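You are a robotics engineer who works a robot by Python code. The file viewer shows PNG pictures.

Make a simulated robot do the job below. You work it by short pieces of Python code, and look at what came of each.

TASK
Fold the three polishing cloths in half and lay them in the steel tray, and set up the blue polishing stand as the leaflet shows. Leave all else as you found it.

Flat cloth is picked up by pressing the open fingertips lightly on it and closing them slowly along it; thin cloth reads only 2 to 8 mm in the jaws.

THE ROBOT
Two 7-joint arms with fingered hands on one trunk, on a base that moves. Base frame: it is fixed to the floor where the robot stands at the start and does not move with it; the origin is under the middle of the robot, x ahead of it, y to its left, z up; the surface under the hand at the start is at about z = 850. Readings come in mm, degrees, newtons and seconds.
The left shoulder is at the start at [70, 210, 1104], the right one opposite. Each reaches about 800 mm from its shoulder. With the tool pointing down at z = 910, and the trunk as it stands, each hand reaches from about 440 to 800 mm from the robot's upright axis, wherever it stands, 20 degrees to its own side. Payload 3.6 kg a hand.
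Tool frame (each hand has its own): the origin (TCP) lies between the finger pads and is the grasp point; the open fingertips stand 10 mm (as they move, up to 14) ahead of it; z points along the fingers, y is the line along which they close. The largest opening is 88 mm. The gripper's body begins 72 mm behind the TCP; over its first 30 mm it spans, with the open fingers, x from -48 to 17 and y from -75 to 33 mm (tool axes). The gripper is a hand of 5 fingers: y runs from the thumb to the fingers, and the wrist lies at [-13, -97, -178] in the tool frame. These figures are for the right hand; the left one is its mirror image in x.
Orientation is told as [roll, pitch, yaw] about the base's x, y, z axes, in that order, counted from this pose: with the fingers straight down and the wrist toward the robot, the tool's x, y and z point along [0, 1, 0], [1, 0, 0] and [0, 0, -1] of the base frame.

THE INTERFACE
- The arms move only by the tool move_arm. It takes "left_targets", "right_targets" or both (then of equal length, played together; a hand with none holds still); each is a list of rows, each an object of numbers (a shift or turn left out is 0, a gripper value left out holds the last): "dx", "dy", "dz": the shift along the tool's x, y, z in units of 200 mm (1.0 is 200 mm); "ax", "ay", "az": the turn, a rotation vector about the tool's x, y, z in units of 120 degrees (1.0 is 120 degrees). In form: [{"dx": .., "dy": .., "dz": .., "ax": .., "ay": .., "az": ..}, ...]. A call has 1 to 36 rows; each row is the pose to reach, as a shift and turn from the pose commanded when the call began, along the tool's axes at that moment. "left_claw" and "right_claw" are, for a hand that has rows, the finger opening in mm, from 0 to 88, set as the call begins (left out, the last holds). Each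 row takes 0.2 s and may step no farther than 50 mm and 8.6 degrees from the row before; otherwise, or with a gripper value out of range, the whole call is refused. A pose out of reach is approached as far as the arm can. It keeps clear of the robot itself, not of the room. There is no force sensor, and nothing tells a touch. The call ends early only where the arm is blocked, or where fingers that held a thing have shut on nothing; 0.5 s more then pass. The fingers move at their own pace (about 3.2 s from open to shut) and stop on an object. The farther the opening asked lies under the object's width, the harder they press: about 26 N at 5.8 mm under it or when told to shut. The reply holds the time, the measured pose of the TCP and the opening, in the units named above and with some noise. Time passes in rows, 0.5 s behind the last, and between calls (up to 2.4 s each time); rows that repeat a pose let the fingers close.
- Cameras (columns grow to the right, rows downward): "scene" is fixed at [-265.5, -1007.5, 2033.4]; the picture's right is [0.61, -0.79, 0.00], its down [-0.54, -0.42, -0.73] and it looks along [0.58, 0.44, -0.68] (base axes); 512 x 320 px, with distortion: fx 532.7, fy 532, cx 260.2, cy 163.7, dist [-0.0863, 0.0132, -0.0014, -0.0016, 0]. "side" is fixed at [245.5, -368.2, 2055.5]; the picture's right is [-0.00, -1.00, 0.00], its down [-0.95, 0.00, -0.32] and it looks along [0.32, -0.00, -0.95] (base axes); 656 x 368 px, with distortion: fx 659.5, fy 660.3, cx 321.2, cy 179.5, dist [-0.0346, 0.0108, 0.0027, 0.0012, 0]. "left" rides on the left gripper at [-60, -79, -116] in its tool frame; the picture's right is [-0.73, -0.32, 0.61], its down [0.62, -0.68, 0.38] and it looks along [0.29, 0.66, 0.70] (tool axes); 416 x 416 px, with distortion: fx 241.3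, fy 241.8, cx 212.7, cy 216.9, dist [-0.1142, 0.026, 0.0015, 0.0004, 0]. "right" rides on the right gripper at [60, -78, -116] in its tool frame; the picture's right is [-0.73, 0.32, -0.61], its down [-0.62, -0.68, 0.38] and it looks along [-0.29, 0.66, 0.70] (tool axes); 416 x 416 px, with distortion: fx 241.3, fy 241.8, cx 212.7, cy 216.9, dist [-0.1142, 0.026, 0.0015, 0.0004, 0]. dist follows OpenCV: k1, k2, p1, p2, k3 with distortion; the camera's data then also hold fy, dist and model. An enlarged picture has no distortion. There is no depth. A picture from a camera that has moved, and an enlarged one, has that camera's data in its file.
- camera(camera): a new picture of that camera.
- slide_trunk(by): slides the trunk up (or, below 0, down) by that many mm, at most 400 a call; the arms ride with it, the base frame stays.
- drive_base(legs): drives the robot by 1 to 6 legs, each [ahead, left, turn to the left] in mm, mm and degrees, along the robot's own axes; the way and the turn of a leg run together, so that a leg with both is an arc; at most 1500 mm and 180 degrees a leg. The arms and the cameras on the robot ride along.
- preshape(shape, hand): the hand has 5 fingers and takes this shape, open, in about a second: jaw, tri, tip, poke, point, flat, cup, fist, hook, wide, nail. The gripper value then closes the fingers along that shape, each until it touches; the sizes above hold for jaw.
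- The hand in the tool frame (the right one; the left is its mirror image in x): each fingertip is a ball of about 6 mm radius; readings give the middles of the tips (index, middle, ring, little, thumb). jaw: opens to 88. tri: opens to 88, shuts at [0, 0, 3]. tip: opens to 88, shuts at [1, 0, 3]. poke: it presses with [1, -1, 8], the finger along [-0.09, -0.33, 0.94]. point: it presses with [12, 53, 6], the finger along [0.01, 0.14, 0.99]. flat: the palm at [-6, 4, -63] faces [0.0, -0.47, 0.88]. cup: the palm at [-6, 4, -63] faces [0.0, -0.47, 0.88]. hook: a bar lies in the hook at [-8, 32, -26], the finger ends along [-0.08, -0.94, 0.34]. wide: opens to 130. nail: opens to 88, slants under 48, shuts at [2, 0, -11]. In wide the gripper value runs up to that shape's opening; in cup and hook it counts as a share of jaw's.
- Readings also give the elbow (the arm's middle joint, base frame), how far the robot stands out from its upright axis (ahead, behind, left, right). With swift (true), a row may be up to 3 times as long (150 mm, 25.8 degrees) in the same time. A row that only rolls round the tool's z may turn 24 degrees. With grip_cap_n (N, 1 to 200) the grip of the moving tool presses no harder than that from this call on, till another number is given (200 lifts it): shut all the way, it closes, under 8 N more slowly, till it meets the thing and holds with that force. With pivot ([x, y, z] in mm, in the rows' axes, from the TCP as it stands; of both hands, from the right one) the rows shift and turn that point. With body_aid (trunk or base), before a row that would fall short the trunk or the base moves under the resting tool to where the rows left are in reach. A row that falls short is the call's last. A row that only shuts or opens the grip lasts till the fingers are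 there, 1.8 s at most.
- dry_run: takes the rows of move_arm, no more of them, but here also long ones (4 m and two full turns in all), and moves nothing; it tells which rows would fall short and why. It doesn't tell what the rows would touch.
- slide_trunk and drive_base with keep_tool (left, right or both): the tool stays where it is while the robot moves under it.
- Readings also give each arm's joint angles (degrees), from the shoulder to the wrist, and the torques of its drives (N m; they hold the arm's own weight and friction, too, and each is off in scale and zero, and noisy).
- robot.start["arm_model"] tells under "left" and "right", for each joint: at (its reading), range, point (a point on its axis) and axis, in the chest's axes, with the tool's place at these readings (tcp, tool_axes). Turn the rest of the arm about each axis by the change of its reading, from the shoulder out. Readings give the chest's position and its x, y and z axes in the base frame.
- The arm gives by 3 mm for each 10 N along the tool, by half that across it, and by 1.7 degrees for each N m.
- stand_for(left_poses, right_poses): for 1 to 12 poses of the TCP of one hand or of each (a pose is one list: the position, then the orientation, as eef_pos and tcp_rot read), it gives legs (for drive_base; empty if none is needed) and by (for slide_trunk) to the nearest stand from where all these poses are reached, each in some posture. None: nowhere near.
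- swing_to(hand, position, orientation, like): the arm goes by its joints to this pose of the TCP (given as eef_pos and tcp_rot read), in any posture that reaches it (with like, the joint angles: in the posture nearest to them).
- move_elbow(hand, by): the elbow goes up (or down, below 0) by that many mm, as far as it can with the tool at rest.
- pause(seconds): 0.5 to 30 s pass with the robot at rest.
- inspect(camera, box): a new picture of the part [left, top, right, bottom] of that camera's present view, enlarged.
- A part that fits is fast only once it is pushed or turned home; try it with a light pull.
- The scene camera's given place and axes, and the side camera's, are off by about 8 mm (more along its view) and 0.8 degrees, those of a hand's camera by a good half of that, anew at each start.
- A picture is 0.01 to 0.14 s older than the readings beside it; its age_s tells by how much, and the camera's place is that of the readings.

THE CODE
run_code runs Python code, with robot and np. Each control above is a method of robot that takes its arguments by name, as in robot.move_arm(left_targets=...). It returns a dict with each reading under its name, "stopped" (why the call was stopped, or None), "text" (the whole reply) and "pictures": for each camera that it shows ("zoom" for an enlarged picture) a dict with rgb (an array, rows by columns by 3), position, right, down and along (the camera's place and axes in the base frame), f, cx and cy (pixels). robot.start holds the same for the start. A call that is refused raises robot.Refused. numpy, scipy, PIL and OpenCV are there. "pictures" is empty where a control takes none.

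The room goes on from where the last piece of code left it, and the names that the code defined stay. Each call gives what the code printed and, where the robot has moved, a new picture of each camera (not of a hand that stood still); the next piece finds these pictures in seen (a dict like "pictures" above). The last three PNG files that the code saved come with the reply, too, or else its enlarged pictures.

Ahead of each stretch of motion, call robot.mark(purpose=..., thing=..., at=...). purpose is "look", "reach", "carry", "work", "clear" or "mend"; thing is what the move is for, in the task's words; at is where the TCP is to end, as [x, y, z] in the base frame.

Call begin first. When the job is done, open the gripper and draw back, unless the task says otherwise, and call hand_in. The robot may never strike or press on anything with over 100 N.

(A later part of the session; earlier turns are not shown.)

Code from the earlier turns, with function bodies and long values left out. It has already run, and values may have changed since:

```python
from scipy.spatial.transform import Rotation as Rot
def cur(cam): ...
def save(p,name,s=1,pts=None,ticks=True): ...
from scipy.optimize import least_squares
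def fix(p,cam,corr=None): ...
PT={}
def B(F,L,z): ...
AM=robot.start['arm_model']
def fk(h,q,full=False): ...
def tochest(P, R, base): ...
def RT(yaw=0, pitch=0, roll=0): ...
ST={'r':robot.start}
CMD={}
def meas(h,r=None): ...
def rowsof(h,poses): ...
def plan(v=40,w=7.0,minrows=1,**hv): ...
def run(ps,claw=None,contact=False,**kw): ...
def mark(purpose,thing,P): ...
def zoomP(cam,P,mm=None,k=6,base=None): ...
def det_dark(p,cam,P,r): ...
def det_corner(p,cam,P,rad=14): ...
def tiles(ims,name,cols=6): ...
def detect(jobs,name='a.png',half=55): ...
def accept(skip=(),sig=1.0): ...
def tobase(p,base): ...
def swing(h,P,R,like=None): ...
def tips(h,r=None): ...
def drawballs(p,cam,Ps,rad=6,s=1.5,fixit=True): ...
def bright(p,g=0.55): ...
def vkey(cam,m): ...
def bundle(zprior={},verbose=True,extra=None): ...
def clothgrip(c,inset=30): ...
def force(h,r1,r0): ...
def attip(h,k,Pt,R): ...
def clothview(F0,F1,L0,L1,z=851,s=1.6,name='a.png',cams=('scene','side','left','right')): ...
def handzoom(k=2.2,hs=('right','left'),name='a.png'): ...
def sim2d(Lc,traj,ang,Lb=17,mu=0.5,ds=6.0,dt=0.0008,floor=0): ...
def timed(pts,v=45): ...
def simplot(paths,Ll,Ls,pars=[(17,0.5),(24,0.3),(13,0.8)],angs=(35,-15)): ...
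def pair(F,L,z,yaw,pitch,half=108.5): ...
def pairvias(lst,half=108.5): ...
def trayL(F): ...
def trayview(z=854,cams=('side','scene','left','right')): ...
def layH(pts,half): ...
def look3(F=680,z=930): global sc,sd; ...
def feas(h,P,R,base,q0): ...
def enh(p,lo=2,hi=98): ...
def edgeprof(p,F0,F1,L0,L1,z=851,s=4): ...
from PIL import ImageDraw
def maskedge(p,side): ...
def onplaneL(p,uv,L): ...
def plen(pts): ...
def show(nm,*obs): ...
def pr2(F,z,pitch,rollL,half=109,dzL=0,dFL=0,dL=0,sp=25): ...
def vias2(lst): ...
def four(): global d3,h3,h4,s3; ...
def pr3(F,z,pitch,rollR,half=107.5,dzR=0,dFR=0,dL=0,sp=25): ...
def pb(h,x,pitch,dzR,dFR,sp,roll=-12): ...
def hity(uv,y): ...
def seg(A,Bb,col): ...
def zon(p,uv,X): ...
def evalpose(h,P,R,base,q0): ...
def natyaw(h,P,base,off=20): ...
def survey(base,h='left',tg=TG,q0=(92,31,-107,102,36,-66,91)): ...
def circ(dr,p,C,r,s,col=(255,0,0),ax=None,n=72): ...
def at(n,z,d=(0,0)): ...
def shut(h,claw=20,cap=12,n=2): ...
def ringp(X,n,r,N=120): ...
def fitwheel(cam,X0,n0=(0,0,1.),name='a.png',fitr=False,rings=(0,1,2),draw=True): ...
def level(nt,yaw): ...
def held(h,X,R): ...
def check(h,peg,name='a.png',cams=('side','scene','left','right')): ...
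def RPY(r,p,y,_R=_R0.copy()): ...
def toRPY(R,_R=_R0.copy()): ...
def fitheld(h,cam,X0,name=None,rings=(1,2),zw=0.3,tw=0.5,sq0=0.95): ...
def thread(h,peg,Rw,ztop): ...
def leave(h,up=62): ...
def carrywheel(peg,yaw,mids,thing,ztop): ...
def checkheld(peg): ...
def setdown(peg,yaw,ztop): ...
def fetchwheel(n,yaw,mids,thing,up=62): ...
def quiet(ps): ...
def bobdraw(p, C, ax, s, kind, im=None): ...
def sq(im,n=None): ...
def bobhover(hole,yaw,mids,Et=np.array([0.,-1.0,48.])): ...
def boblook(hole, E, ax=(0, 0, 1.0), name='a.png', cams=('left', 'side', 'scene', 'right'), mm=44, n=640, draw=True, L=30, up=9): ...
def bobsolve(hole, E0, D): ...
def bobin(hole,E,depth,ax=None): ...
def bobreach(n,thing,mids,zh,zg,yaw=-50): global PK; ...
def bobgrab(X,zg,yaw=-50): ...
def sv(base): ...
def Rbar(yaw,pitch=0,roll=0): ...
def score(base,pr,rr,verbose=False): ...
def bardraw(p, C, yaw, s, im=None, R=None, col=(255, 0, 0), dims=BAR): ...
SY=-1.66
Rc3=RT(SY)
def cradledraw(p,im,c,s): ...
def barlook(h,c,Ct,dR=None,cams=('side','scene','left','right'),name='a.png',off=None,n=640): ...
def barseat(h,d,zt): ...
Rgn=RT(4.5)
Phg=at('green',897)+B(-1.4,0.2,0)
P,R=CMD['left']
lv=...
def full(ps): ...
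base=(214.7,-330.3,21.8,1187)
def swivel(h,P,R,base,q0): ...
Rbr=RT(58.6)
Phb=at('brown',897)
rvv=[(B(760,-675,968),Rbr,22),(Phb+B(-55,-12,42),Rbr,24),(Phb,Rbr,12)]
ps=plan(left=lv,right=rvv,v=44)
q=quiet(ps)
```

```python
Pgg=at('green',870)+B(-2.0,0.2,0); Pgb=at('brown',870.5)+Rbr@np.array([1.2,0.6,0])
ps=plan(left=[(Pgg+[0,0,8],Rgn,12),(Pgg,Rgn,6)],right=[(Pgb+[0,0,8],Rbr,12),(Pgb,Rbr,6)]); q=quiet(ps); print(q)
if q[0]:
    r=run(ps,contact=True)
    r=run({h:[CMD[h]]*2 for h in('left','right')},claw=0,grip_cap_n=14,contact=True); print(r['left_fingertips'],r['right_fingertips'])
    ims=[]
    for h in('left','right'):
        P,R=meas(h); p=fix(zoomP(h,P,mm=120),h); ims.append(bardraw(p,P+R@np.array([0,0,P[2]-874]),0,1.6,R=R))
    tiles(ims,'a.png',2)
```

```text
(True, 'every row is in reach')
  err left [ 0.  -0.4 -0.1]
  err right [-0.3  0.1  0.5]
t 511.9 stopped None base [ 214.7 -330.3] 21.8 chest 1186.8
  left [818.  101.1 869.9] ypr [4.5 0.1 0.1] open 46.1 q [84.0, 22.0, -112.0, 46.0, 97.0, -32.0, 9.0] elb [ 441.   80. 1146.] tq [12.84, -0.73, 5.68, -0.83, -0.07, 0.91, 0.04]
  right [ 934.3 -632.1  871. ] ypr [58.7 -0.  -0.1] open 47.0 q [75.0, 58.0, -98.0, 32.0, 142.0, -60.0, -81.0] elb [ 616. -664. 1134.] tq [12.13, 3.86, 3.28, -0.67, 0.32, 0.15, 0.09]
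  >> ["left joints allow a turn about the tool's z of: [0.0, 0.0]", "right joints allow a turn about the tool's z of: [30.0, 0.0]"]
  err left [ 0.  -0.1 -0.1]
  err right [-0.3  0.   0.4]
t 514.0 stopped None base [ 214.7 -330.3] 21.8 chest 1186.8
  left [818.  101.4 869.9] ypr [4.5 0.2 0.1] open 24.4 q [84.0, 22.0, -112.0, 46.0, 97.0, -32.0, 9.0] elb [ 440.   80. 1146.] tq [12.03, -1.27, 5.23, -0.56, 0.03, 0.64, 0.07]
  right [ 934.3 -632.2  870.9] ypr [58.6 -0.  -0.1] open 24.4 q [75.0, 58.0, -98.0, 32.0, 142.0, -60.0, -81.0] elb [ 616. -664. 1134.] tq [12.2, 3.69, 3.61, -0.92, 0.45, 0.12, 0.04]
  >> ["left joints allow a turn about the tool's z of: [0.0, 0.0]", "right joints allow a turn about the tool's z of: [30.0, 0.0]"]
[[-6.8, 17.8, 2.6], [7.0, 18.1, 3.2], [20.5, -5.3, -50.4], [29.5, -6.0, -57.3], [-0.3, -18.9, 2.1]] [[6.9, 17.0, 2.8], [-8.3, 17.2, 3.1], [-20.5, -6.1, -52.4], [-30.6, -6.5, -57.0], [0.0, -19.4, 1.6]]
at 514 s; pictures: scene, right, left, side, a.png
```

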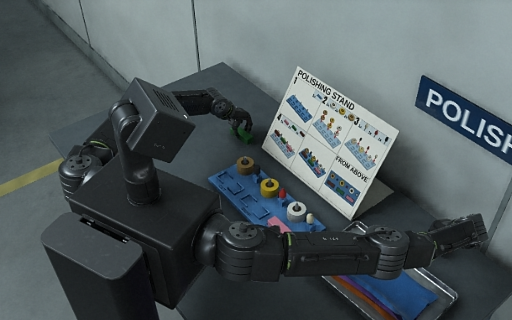

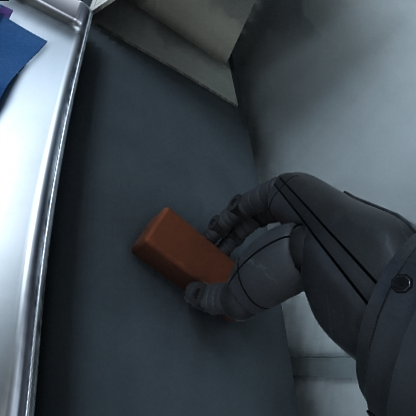

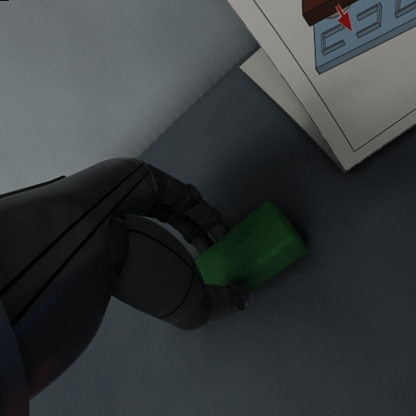

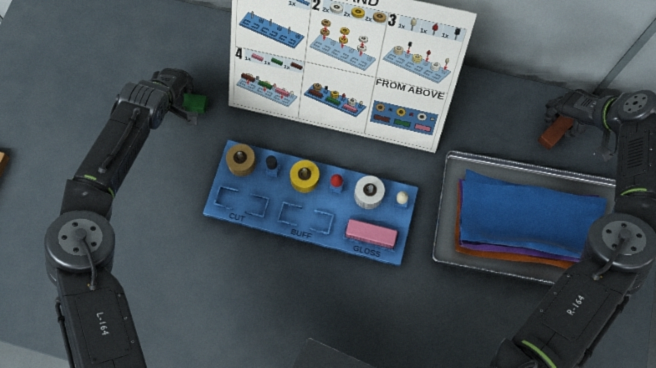

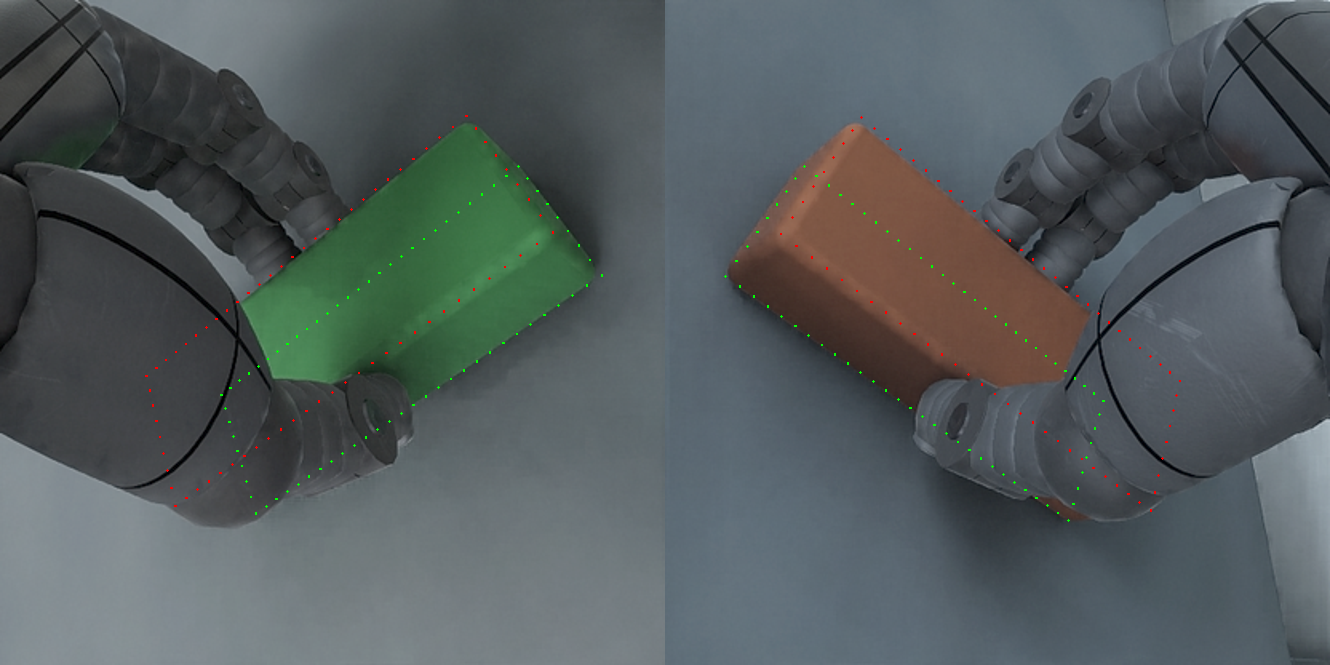

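```python
Ctg=np.array([0,-0.4,-4.1]); Ctb=np.array([0.4,-0.6,-3.1]); TO=B(0.9,-1.2,0)
Pc,Rc=CMD['left']; Ph=at('c2',903)-TO-Rc3@Ctg
lv=[(Pc+[0,0,22],Rc,11),(B(750,88,925),RT(3),28),(B(652,10,930),RT(0)),(Ph+B(-4,40,16),RT(SY),34),(Ph,Rc3,14)]
Pr,Rr=CMD['right']
rvv=[(Pr+[0,0,22],Rr,9),(B(895,-620,935),RT(57),18),(B(785,-545,968),RT(47),18)]
ps=plan(left=lv,right=rvv,v=42,w=6); q=quiet(ps); print(q,len(ps['left']))
if q[0]:
    mark('carry','green compound bar',at('c2',884)); r=run(ps); barlook('left','c2',Ctg,off=TO)
```

```text
(True, 'every row is in reach') 17
  err left [ 1.  -1.  -1.9]
  err right [-0.8  0.5  0.2]
t 518.6 stopped None base [ 214.7 -330.3] 21.8 chest 1188.4
  left [ 641.1 -193.3  897. ] ypr [-1.5  0.1  0.2] open 24.4 q [93.0, 20.0, -115.0, 117.0, 40.0, -63.0, 92.0] elb [ 449.   75. 1190.] tq [9.32, -0.57, 8.01, 0.16, -0.73, 0.26, 0.05]
  right [ 784.2 -544.5  968.2] ypr [47.2 -0.2  0.1] open 23.7 q [92.0, 93.0, -100.0, 111.0, 94.0, -47.0, -11.0] elb [ 482. -784. 1184.] tq [5.84, -0.72, 6.76, 0.45, 0.18, 0.63, 0.01]
  >> ["left joints allow a turn about the tool's z of: [50.0, -110.0]", "right joints allow a turn about the tool's z of: [70.0, -70.0]"]
at 519 s; pictures: scene, right, left, side, a.png
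```

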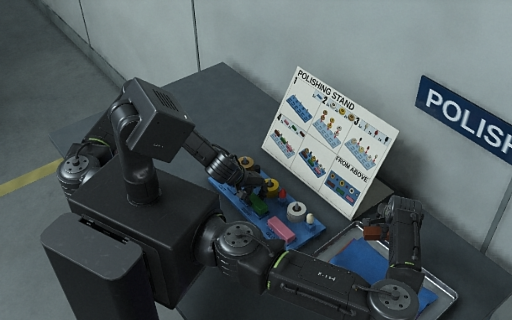

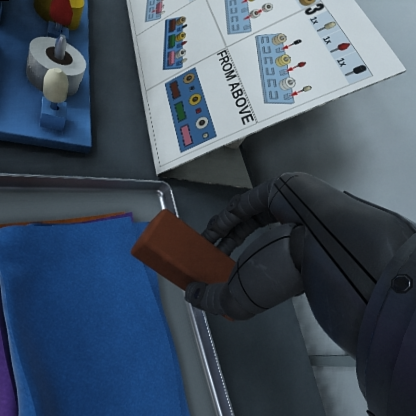

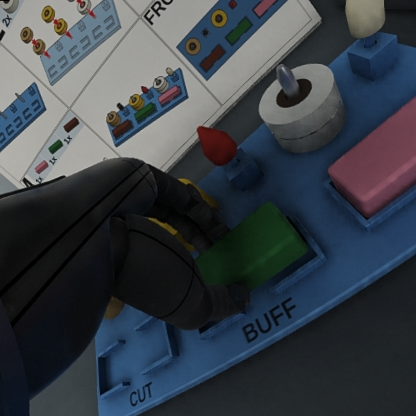

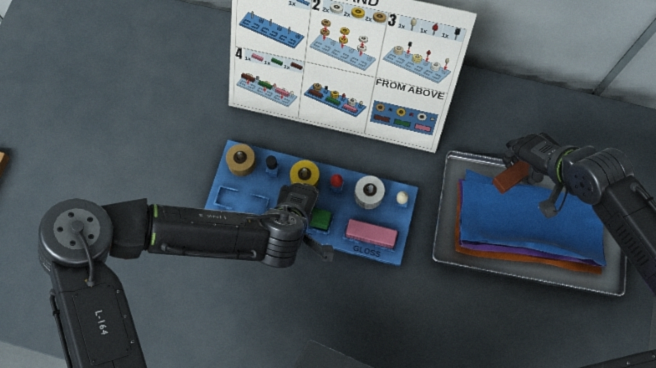

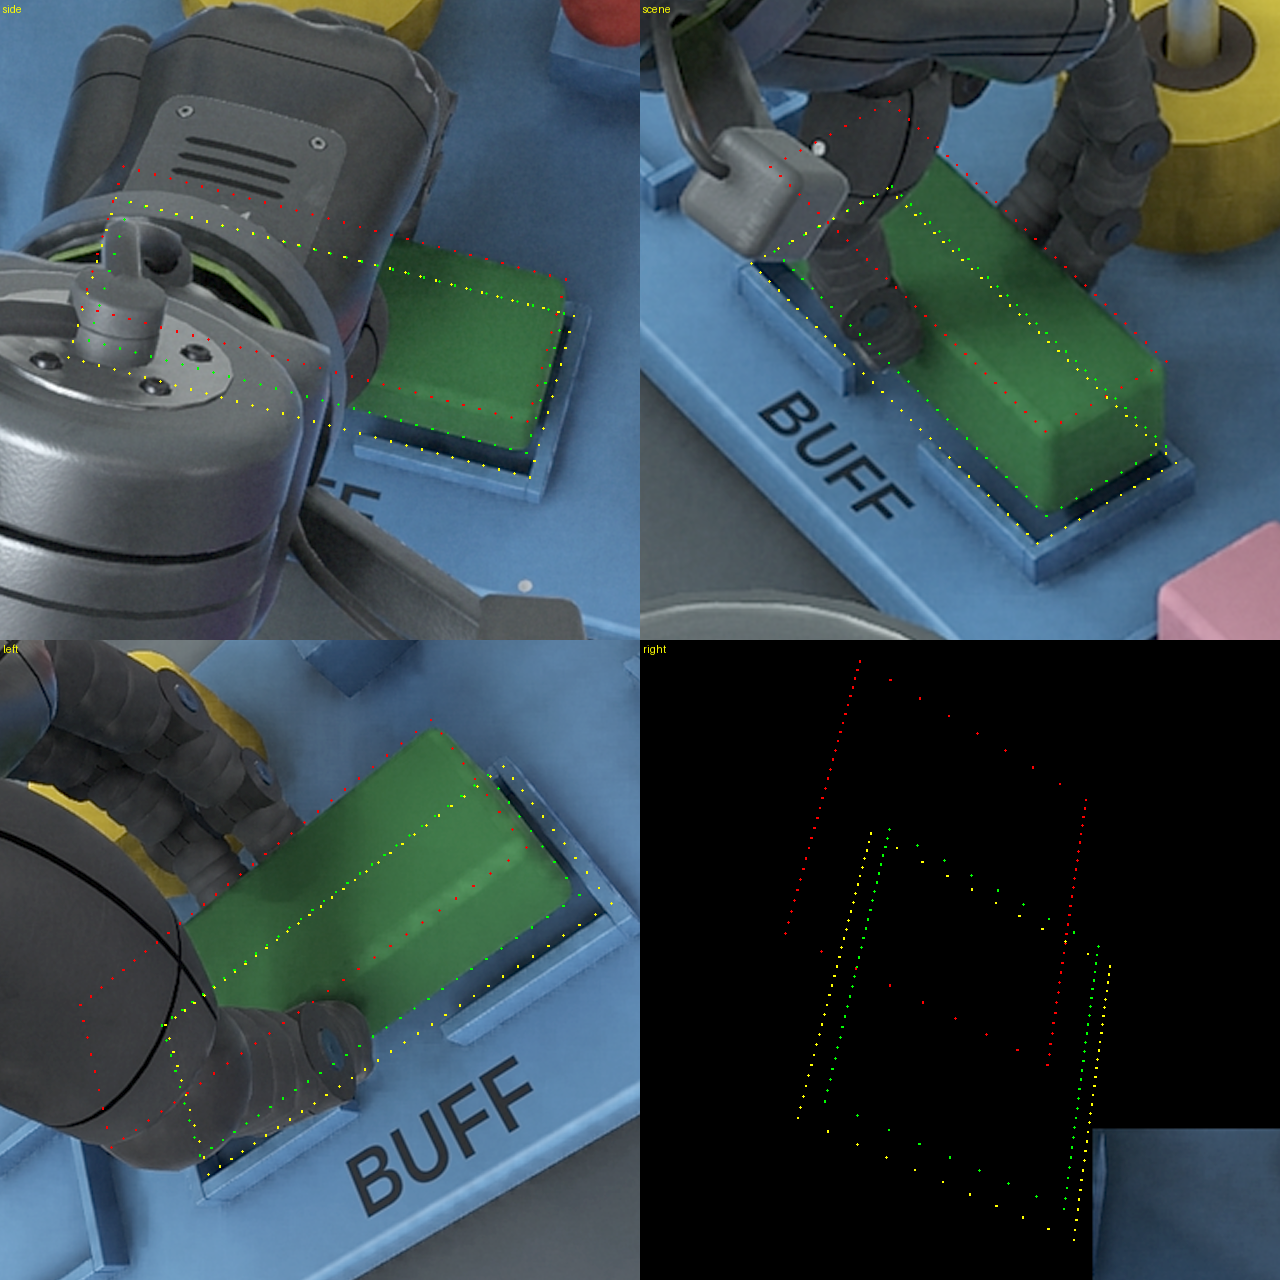

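```python
r=barseat('left',(-0.7,0.9),884.4); barlook('left','c2',Ctg,off=B(0.6,-1.2,0),n=480,cams=('side','scene','left'))
P,R=CMD['left']
lv=[(P+[0,0,3],R,1.0),(P+[0,0,40],R,18),(B(610,-80,960),RT(0)),(B(540,120,985),RT(10)),(B(470,250,990),RT(15))]
Pr,Rr=CMD['right']; Rc1=RT(SY); Phr=at('c1',903)-Rc1@Ctb
for name,mids in {'A':[(B(745,-430,970),RT(36),16),(B(705,-290,970),RT(21)),(B(662,-160,955),RT(7))],
                  'B':[(B(745,-430,985),RT(40),16),(B(705,-290,995),RT(28)),(B(662,-160,975),RT(14))]}.items():
    rvv=mids+[(Phr+B(2,-25,18),RT(SY+1),30),(Phr,Rc1,12)]
    ps=plan(left=lv,right=rvv,v=40,w=6); print(name,len(ps['left']),full(ps))
    ps2={'left':ps['left']+[ps['left'][-1]],'right':ps['right']+[(Phr-[0,0,16],Rc1)]}; print('   down',full(ps2))
```

```text
err left [-0.2 -0.2  1.8]
t 519.8 stopped None base [ 214.7 -330.3] 21.8 chest 1188.5
  left [ 640.2 -192.6  886.2] ypr [-1.5  0.2  0.2] open 24.4 q [91.0, 20.0, -115.0, 116.0, 38.0, -63.0, 92.0] elb [ 449.   75. 1182.] tq [8.65, -0.54, 6.71, 0.6, -0.37, -0.01, 0.06]
  >> ["left joints allow a turn about the tool's z of: [50.0, -110.0]"]
force [ 1.5 -1.7  1.2] [[-6.8, 17.8, 2.6], [7.7, 18.0, 3.4], [20.8, -4.9, -53.4], [31.1, -5.3, -58.6], [-0.3, -18.9, 2.1]]
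A 25 (row 14: the arm would meet the other arm; short by 34.0 mm and 3.0 degrees; the last pose is in reach with the trunk moved by -150.0 mm; with body_aid the robot looks for a place from which the rows 
   down (row 14: the arm would meet the other arm; short by 34.0 mm and 3.0 degrees; the last pose is in reach with the trunk moved by -150.0 mm; with body_aid the robot looks for a place from which the rows 
B 25 (row 15: the arm would meet the other arm; short by 16.0 mm and 2.0 degrees; the last pose is in reach with the trunk moved by -150.0 mm; with body_aid the robot looks for a place from which the rows 
   down (row 15: the arm would meet the other arm; short by 16.0 mm and 2.0 degrees; the last pose is in reach with the trunk moved by -150.0 mm; with body_aid the robot looks for a place from which the rows
at 520 s; pictures: scene, left, side, a.png
```

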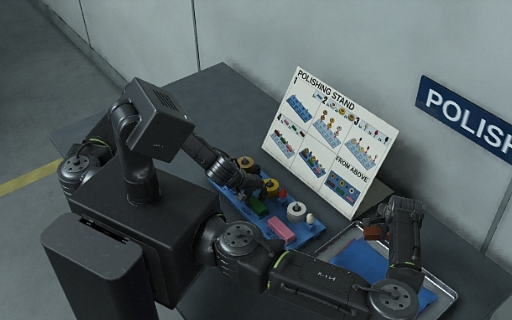

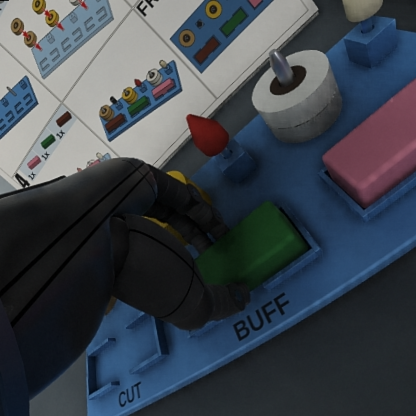

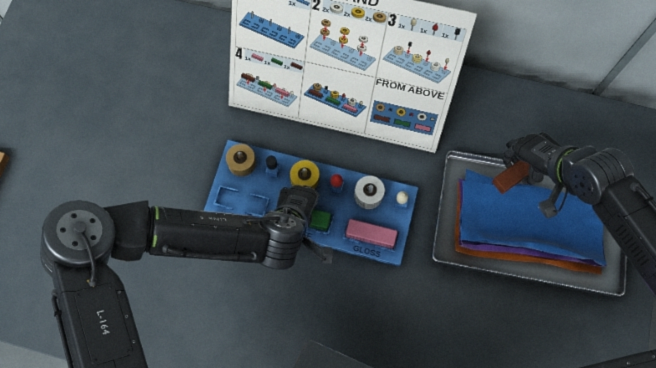

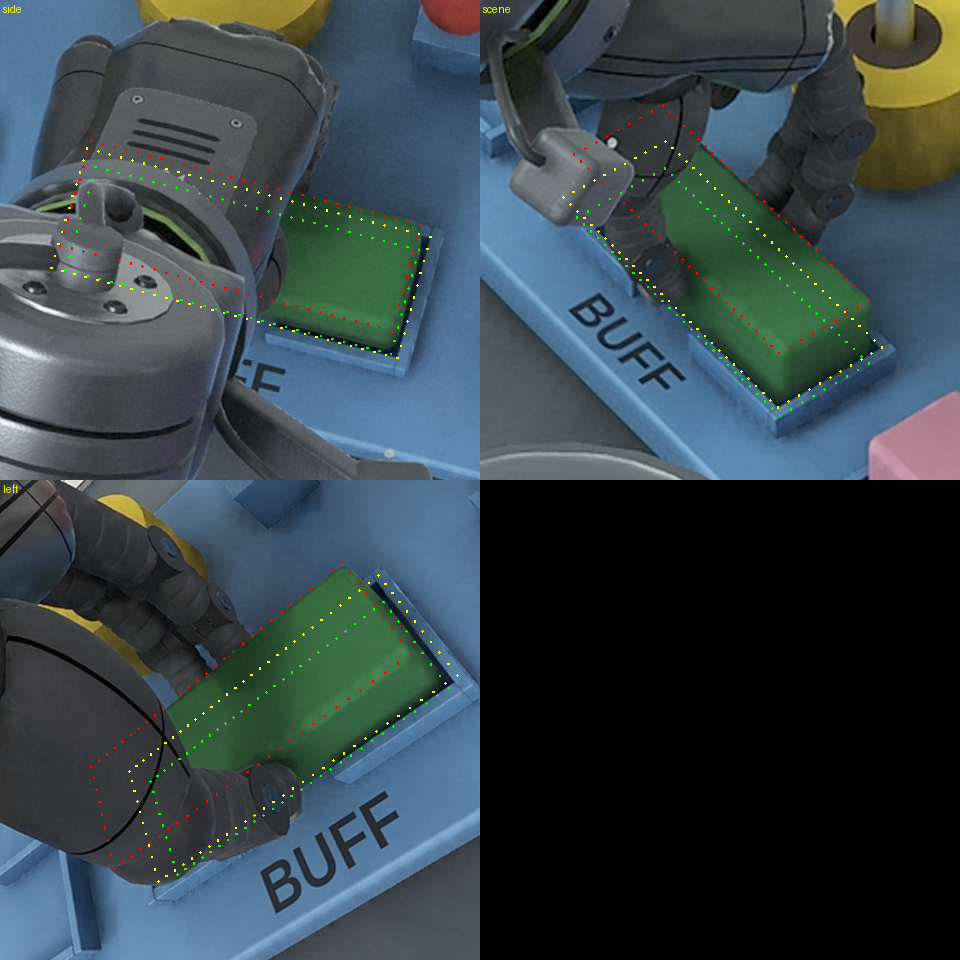

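```python
P,R=CMD['left']
lv=[(P+[0,0,3],R,1.0),(P+[0,0,40],R,18),(B(615,-90,960),RT(-6)),(B(555,100,982),RT(-16)),(B(480,235,988),RT(-25))]
ps=plan(left=lv,v=44,w=6); q=quiet(ps); print(q,len(ps['left']))
if q[0]:
    mark('clear','green compound bar',lv[-1][0]); r=run(ps,claw=48)
    for name,mids in {'A':[(B(745,-430,970),RT(36)),(B(705,-290,970),RT(21)),(B(662,-160,955),RT(7))],
                  'B':[(B(745,-430,985),RT(40)),(B(705,-290,995),RT(28)),(B(662,-160,975),RT(14))],
                  'C':[(B(745,-430,972),RT(28)),(B(705,-290,975),RT(8)),(B(662,-160,960),RT(0))]}.items():
        rvv=mids+[(Phr+B(2,-25,18),RT(SY+1),30),(Phr,Rc1,12)]
        ps=plan(right=rvv,v=40,w=6); print(name,len(ps['right']),full(ps))
        ps2={'right':ps['right']+[(Phr-[0,0,16],Rc1)]}; print('   down',full(ps2))
    save(bright(zoomP('side',PT['c2'],k=3),0.8),'b.png',1.5)
```

```text
(True, 'every row is in reach') 19
  err left [-1.   0.5 -0.9]
t 525.8 stopped None base [ 214.7 -330.3] 21.8 chest 1187.2
  left [479.  235.5 987.1] ypr [-24.9   0.3  -0.2] open 48.3 q [110.0, 89.0, -115.0, 96.0, 117.0, -58.0, -48.0] elb [ 120.  185. 1187.] tq [4.99, -5.93, 8.25, 0.17, 0.39, 0.66, 0.04]
  >> ["left joints allow a turn about the tool's z of: [40.0, -90.0]"]
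A 17 every row is in reach
   down every row is in reach
B 17 every row is in reach
   down every row is in reach
C 17 every row is in reach
   down every row is in reach
at 526 s; pictures: scene, left, side, b.png
```

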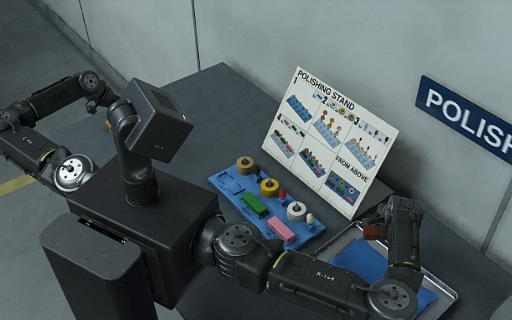

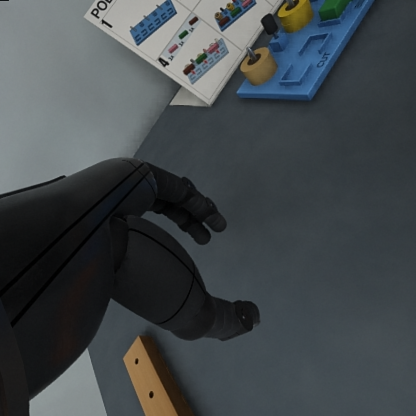

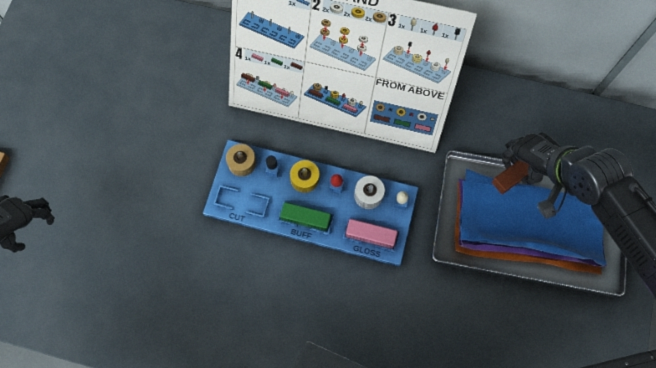

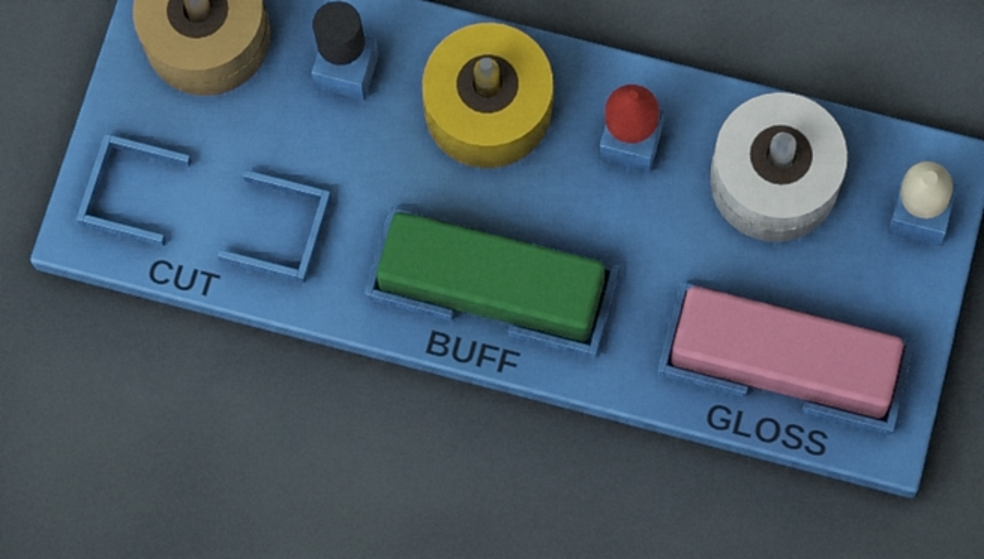

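```python
rvv=[(B(745,-430,975),RT(36)),(B(702,-290,976),RT(21)),(B(660,-160,958),RT(7)),(Phr+B(2,-25,20),RT(SY+1),30),(Phr+[0,0,1],Rc1,12)]
ps=plan(right=rvv,v=40,w=6); q=quiet(ps); print(q,len(ps['right']))
if q[0]:
    mark('carry','brown compound bar',at('c1',885)); r=run(ps); barlook('right','c1',Ctb)
```

```text
(True, 'every row is in reach') 17
  err right [ 1.3  1.8 -1.3]
t 529.8 stopped None base [ 214.7 -330.3] 21.8 chest 1187.3
  right [646.  -67.  899.6] ypr [-1.6  0.3 -0.2] open 23.0 q [97.0, -7.0, -118.0, 87.0, 65.0, -81.0, 124.0] elb [ 614. -332. 1211.] tq [13.65, 0.55, 5.33, -0.95, -0.52, -0.18, 0.02]
  >> ["right joints allow a turn about the tool's z of: [30.0, -80.0]"]
at 530 s; pictures: scene, right, side, a.png
```

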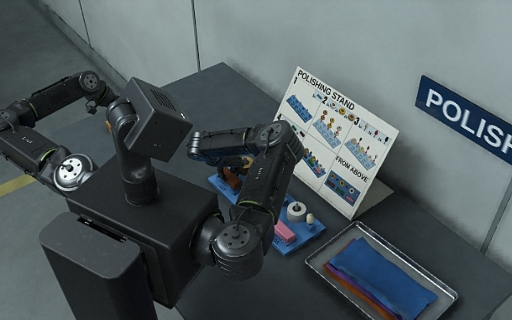

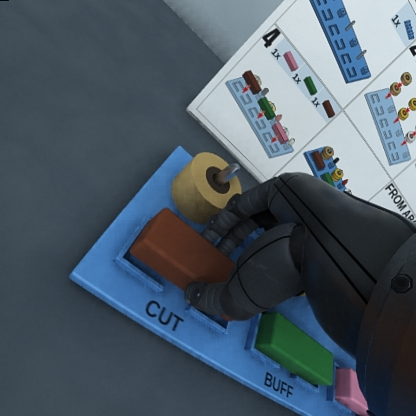

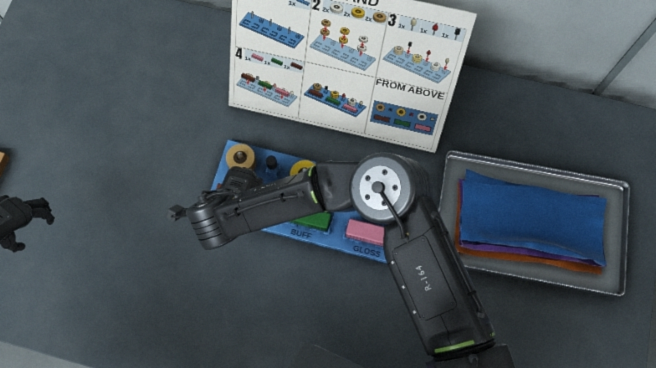

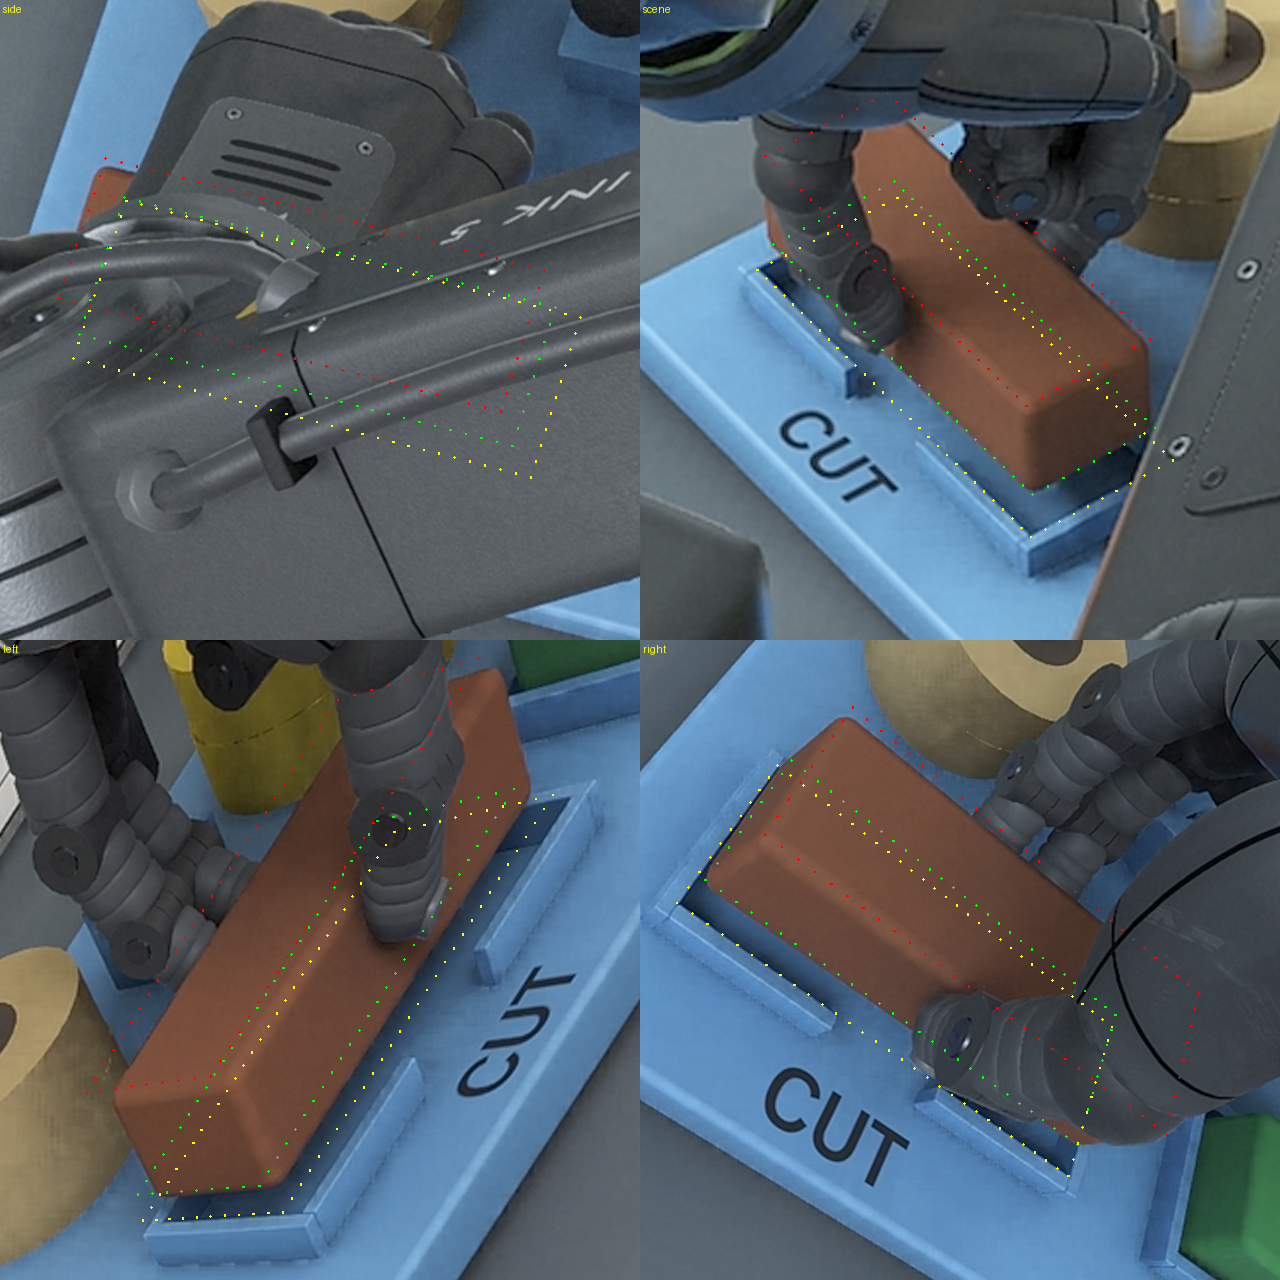

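```python
Pc,Rc=CMD['right']; Q=Pc+B(-0.5,-2.1,0); Qe=Q.copy(); Qe[2]=885.2
print(quiet({'right':[(Q+[0,0,-3],Rc),(Qe+[0,0,7],Rc),(Qe,Rc)]}))
r=barseat('right',(-0.5,-2.1),885.2); barlook('right','c1',Ctb,off=B(-0.7,0.4,0),n=480)
```

```text
(True, 'every row is in reach')
  err right [0.3 0.5 1.4]
t 531.2 stopped None base [ 214.7 -330.3] 21.8 chest 1187.4
  right [645.8 -68.6 886.6] ypr [-1.6  0.3 -0.2] open 23.0 q [95.0, -7.0, -119.0, 86.0, 64.0, -80.0, 125.0] elb [ 614. -331. 1202.] tq [11.47, 0.18, 4.26, 0.04, -0.07, -0.14, 0.01]
  >> ["right joints allow a turn about the tool's z of: [30.0, -80.0]"]
force [1.7 0.7 3.9] [[8.7, 16.1, 2.3], [-7.3, 16.5, 3.9], [-20.9, -3.6, -55.2], [-30.6, -4.7, -60.1], [0.3, -21.1, 2.1]]
at 531 s; pictures: scene, right, side, a.png
```

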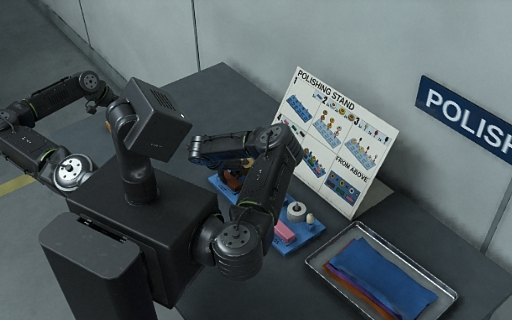

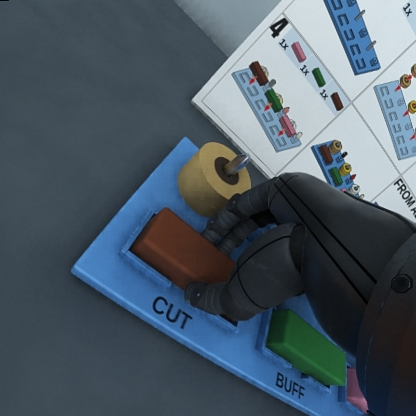

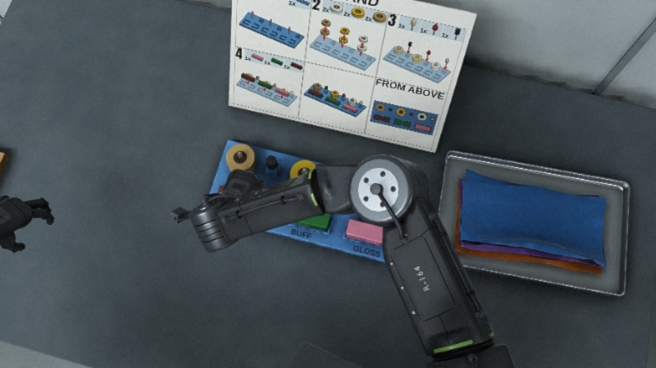

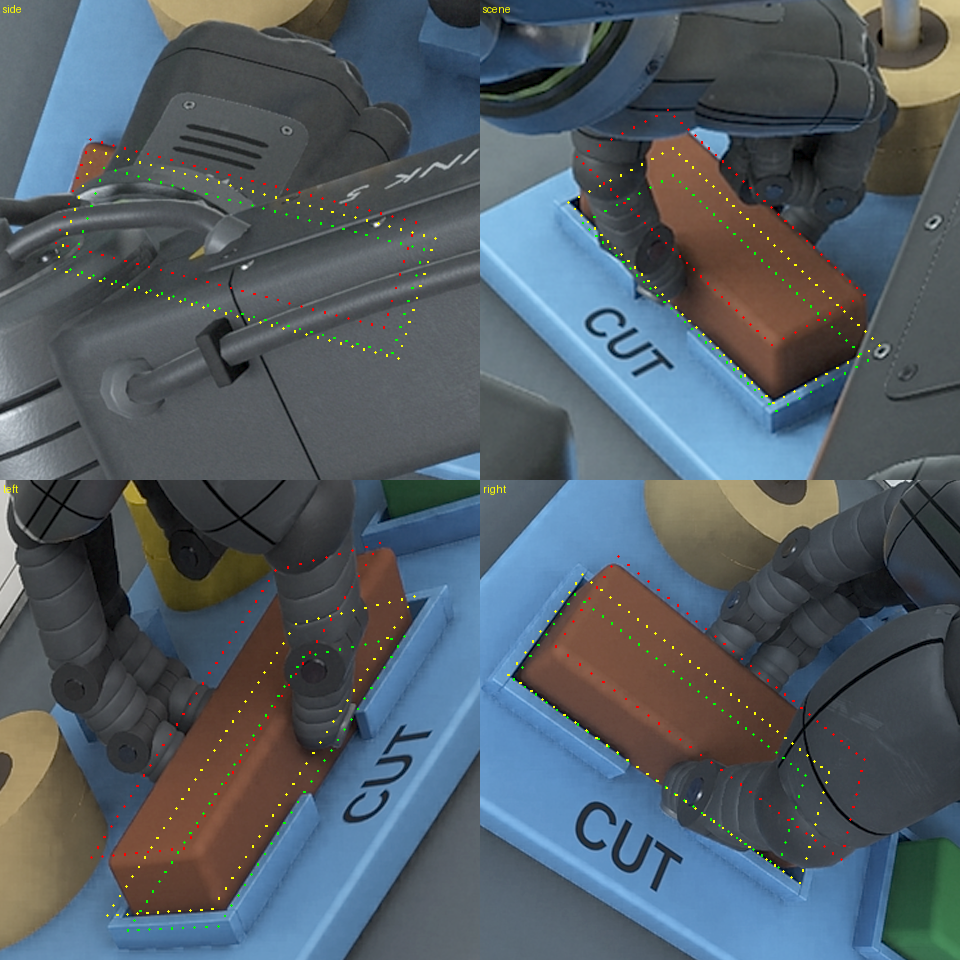

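```python
P,R=CMD['right']
rvv=[(P+[0,0,3],R,1.0),(P+[0,0,42],R,18),(B(660,-170,975),RT(8)),(B(715,-380,1015),RT(28)),(B(720,-600,1040),RT(42)),(B(620,-790,1045),RT(40))]
ps=plan(right=rvv,v=44,w=6); q=quiet(ps); print(q,len(ps['right']))
if q[0]:
    mark('clear','brown compound bar',rvv[-1][0]); r=run(ps,claw=50,grip_cap_n=200)
    save(bright(zoomP('side',B(680,-195,880),k=2.5),0.8),'a.png',2)
    save(bright(zoomP('scene',B(690,-195,885),k=3.2),0.7),'b.png',2.3)
    clothview(590,870,-810,-410,z=861,cams=('side','scene','right'),name='c.png')
```

```text
(True, 'every row is in reach') 26
  err right [-1.7 -1.3 -2.4]
t 538.6 stopped None base [ 214.7 -330.3] 21.8 chest 1186.9
  right [ 618.3 -791.3 1042.6] ypr [39.7 -0.   0.3] open 50.0 q [87.0, 134.0, -84.0, 105.0, 122.0, -69.0, -52.0] elb [ 267. -797. 1200.] tq [-2.75, 0.36, 5.96, -0.22, 0.31, 0.33, 0.0]
  >> ["right joints allow a turn about the tool's z of: [230.0, -40.0]"]
at 539 s; pictures: scene, right, side, a.png, b.png, c.png
```

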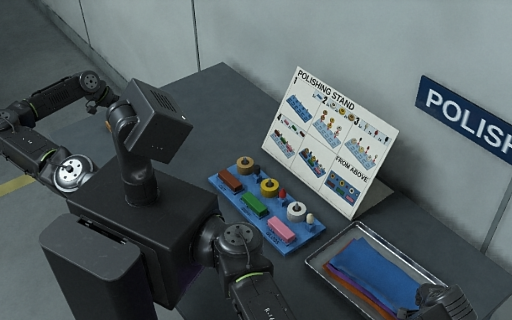

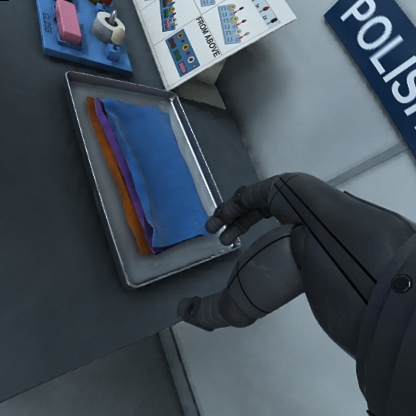

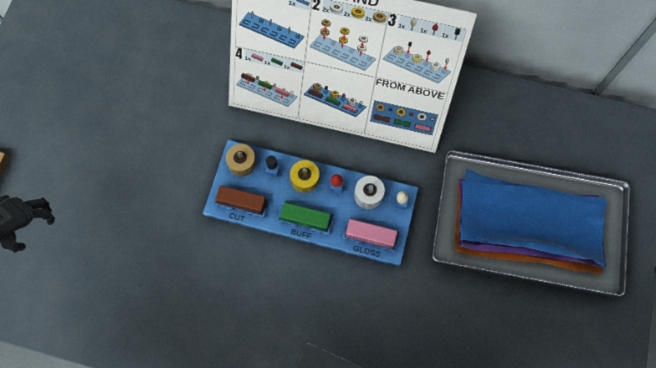

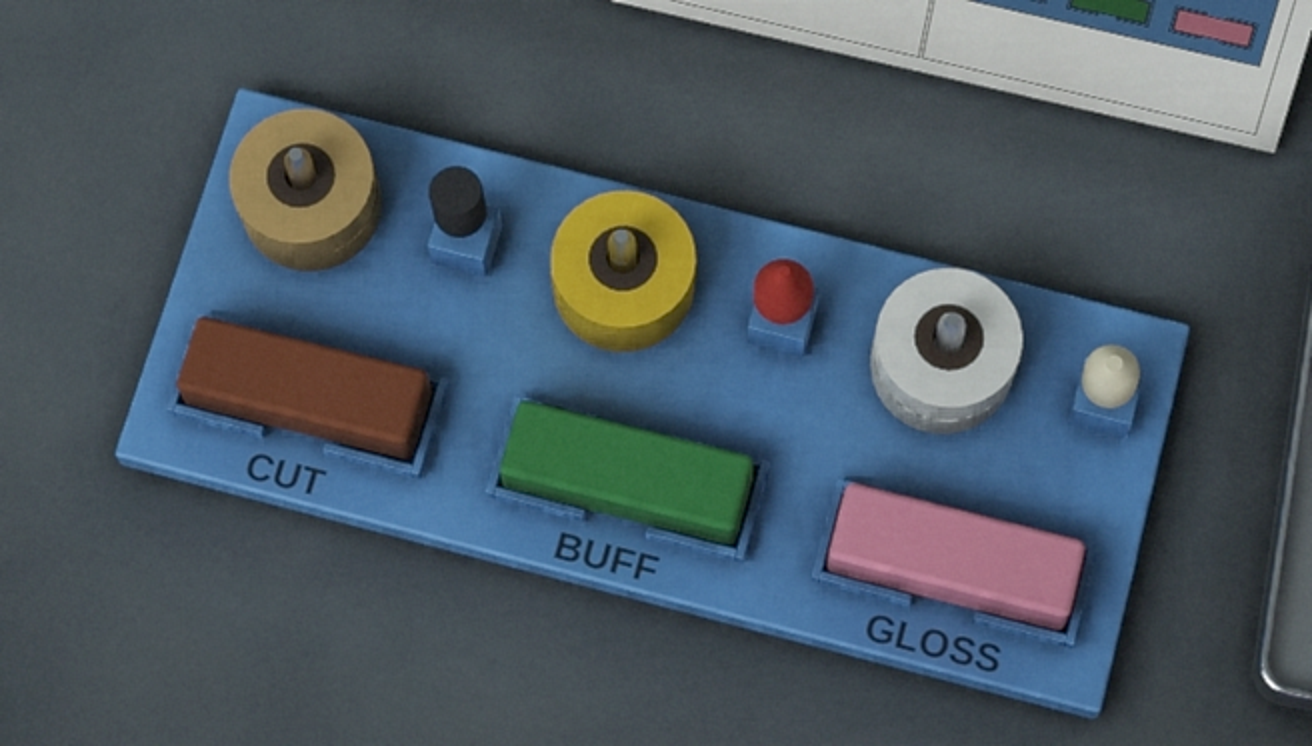

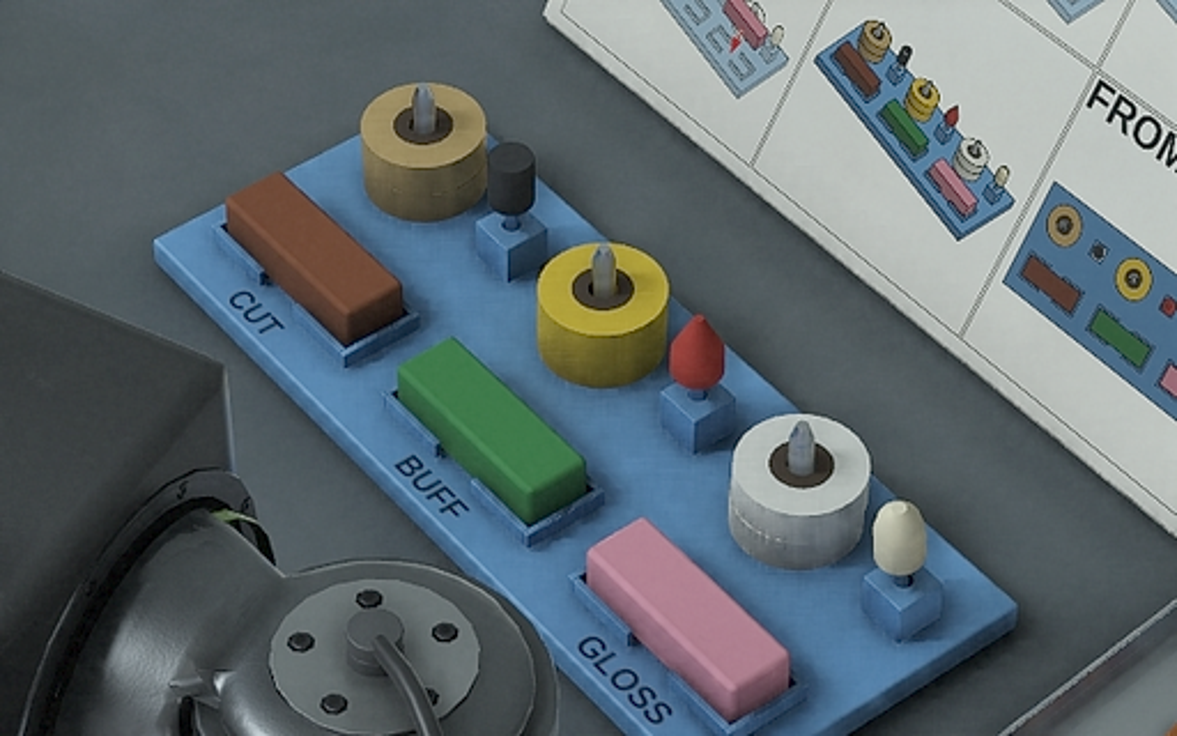

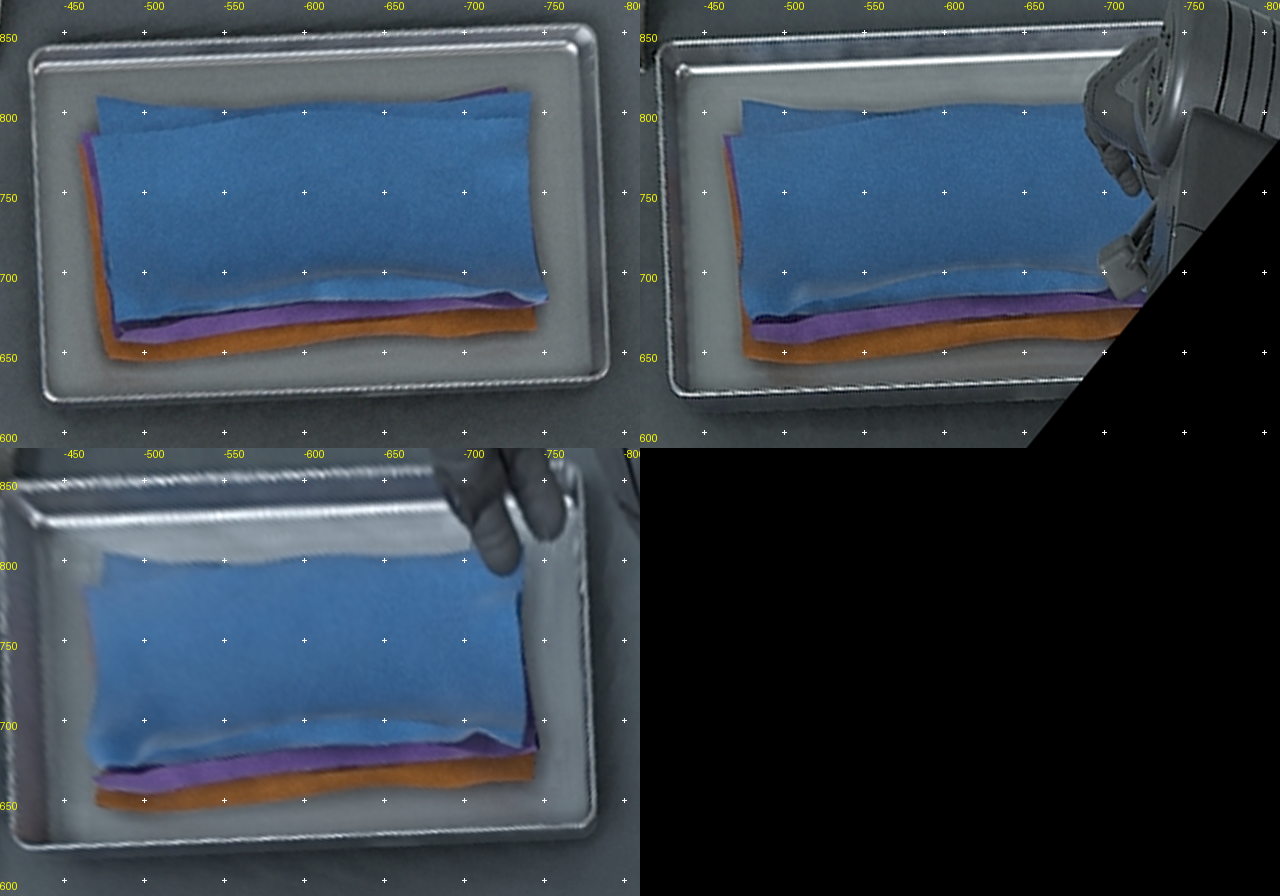

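```python
ims=[]
p=fix(zoomP('left',B(575,435,872),k=2.2),'left'); im=save(bright(p,0.7),None,1.3); dr=ImageDraw.Draw(im)
for n in('kr','kc','kb'): circ(dr,p,PT[n]+B(-2,-1,0),4,1.3,(0,255,0),n=16)
ims.append(im)
for c in('c1','c2','c3'):
    p=fix(zoomP('scene',PT[c],k=6),'scene'); im=bardraw(p,at(c,888.3),SY,1.7); ims.append(sq(im,540))
tiles(ims,'a.png',2)
p=fix(cur('side'),'side'); save(bright(p,0.8),'b.png',2,pts=[PT[n] for n in('sFL','sFR','sNL','sNR','trFL','trNL','trFR','lf','lfR')])
print(ST['r']['left_opening'],ST['r']['right_opening'])
```

```text
48.3 50.0
at 539 s; pictures: a.png, b.png
```

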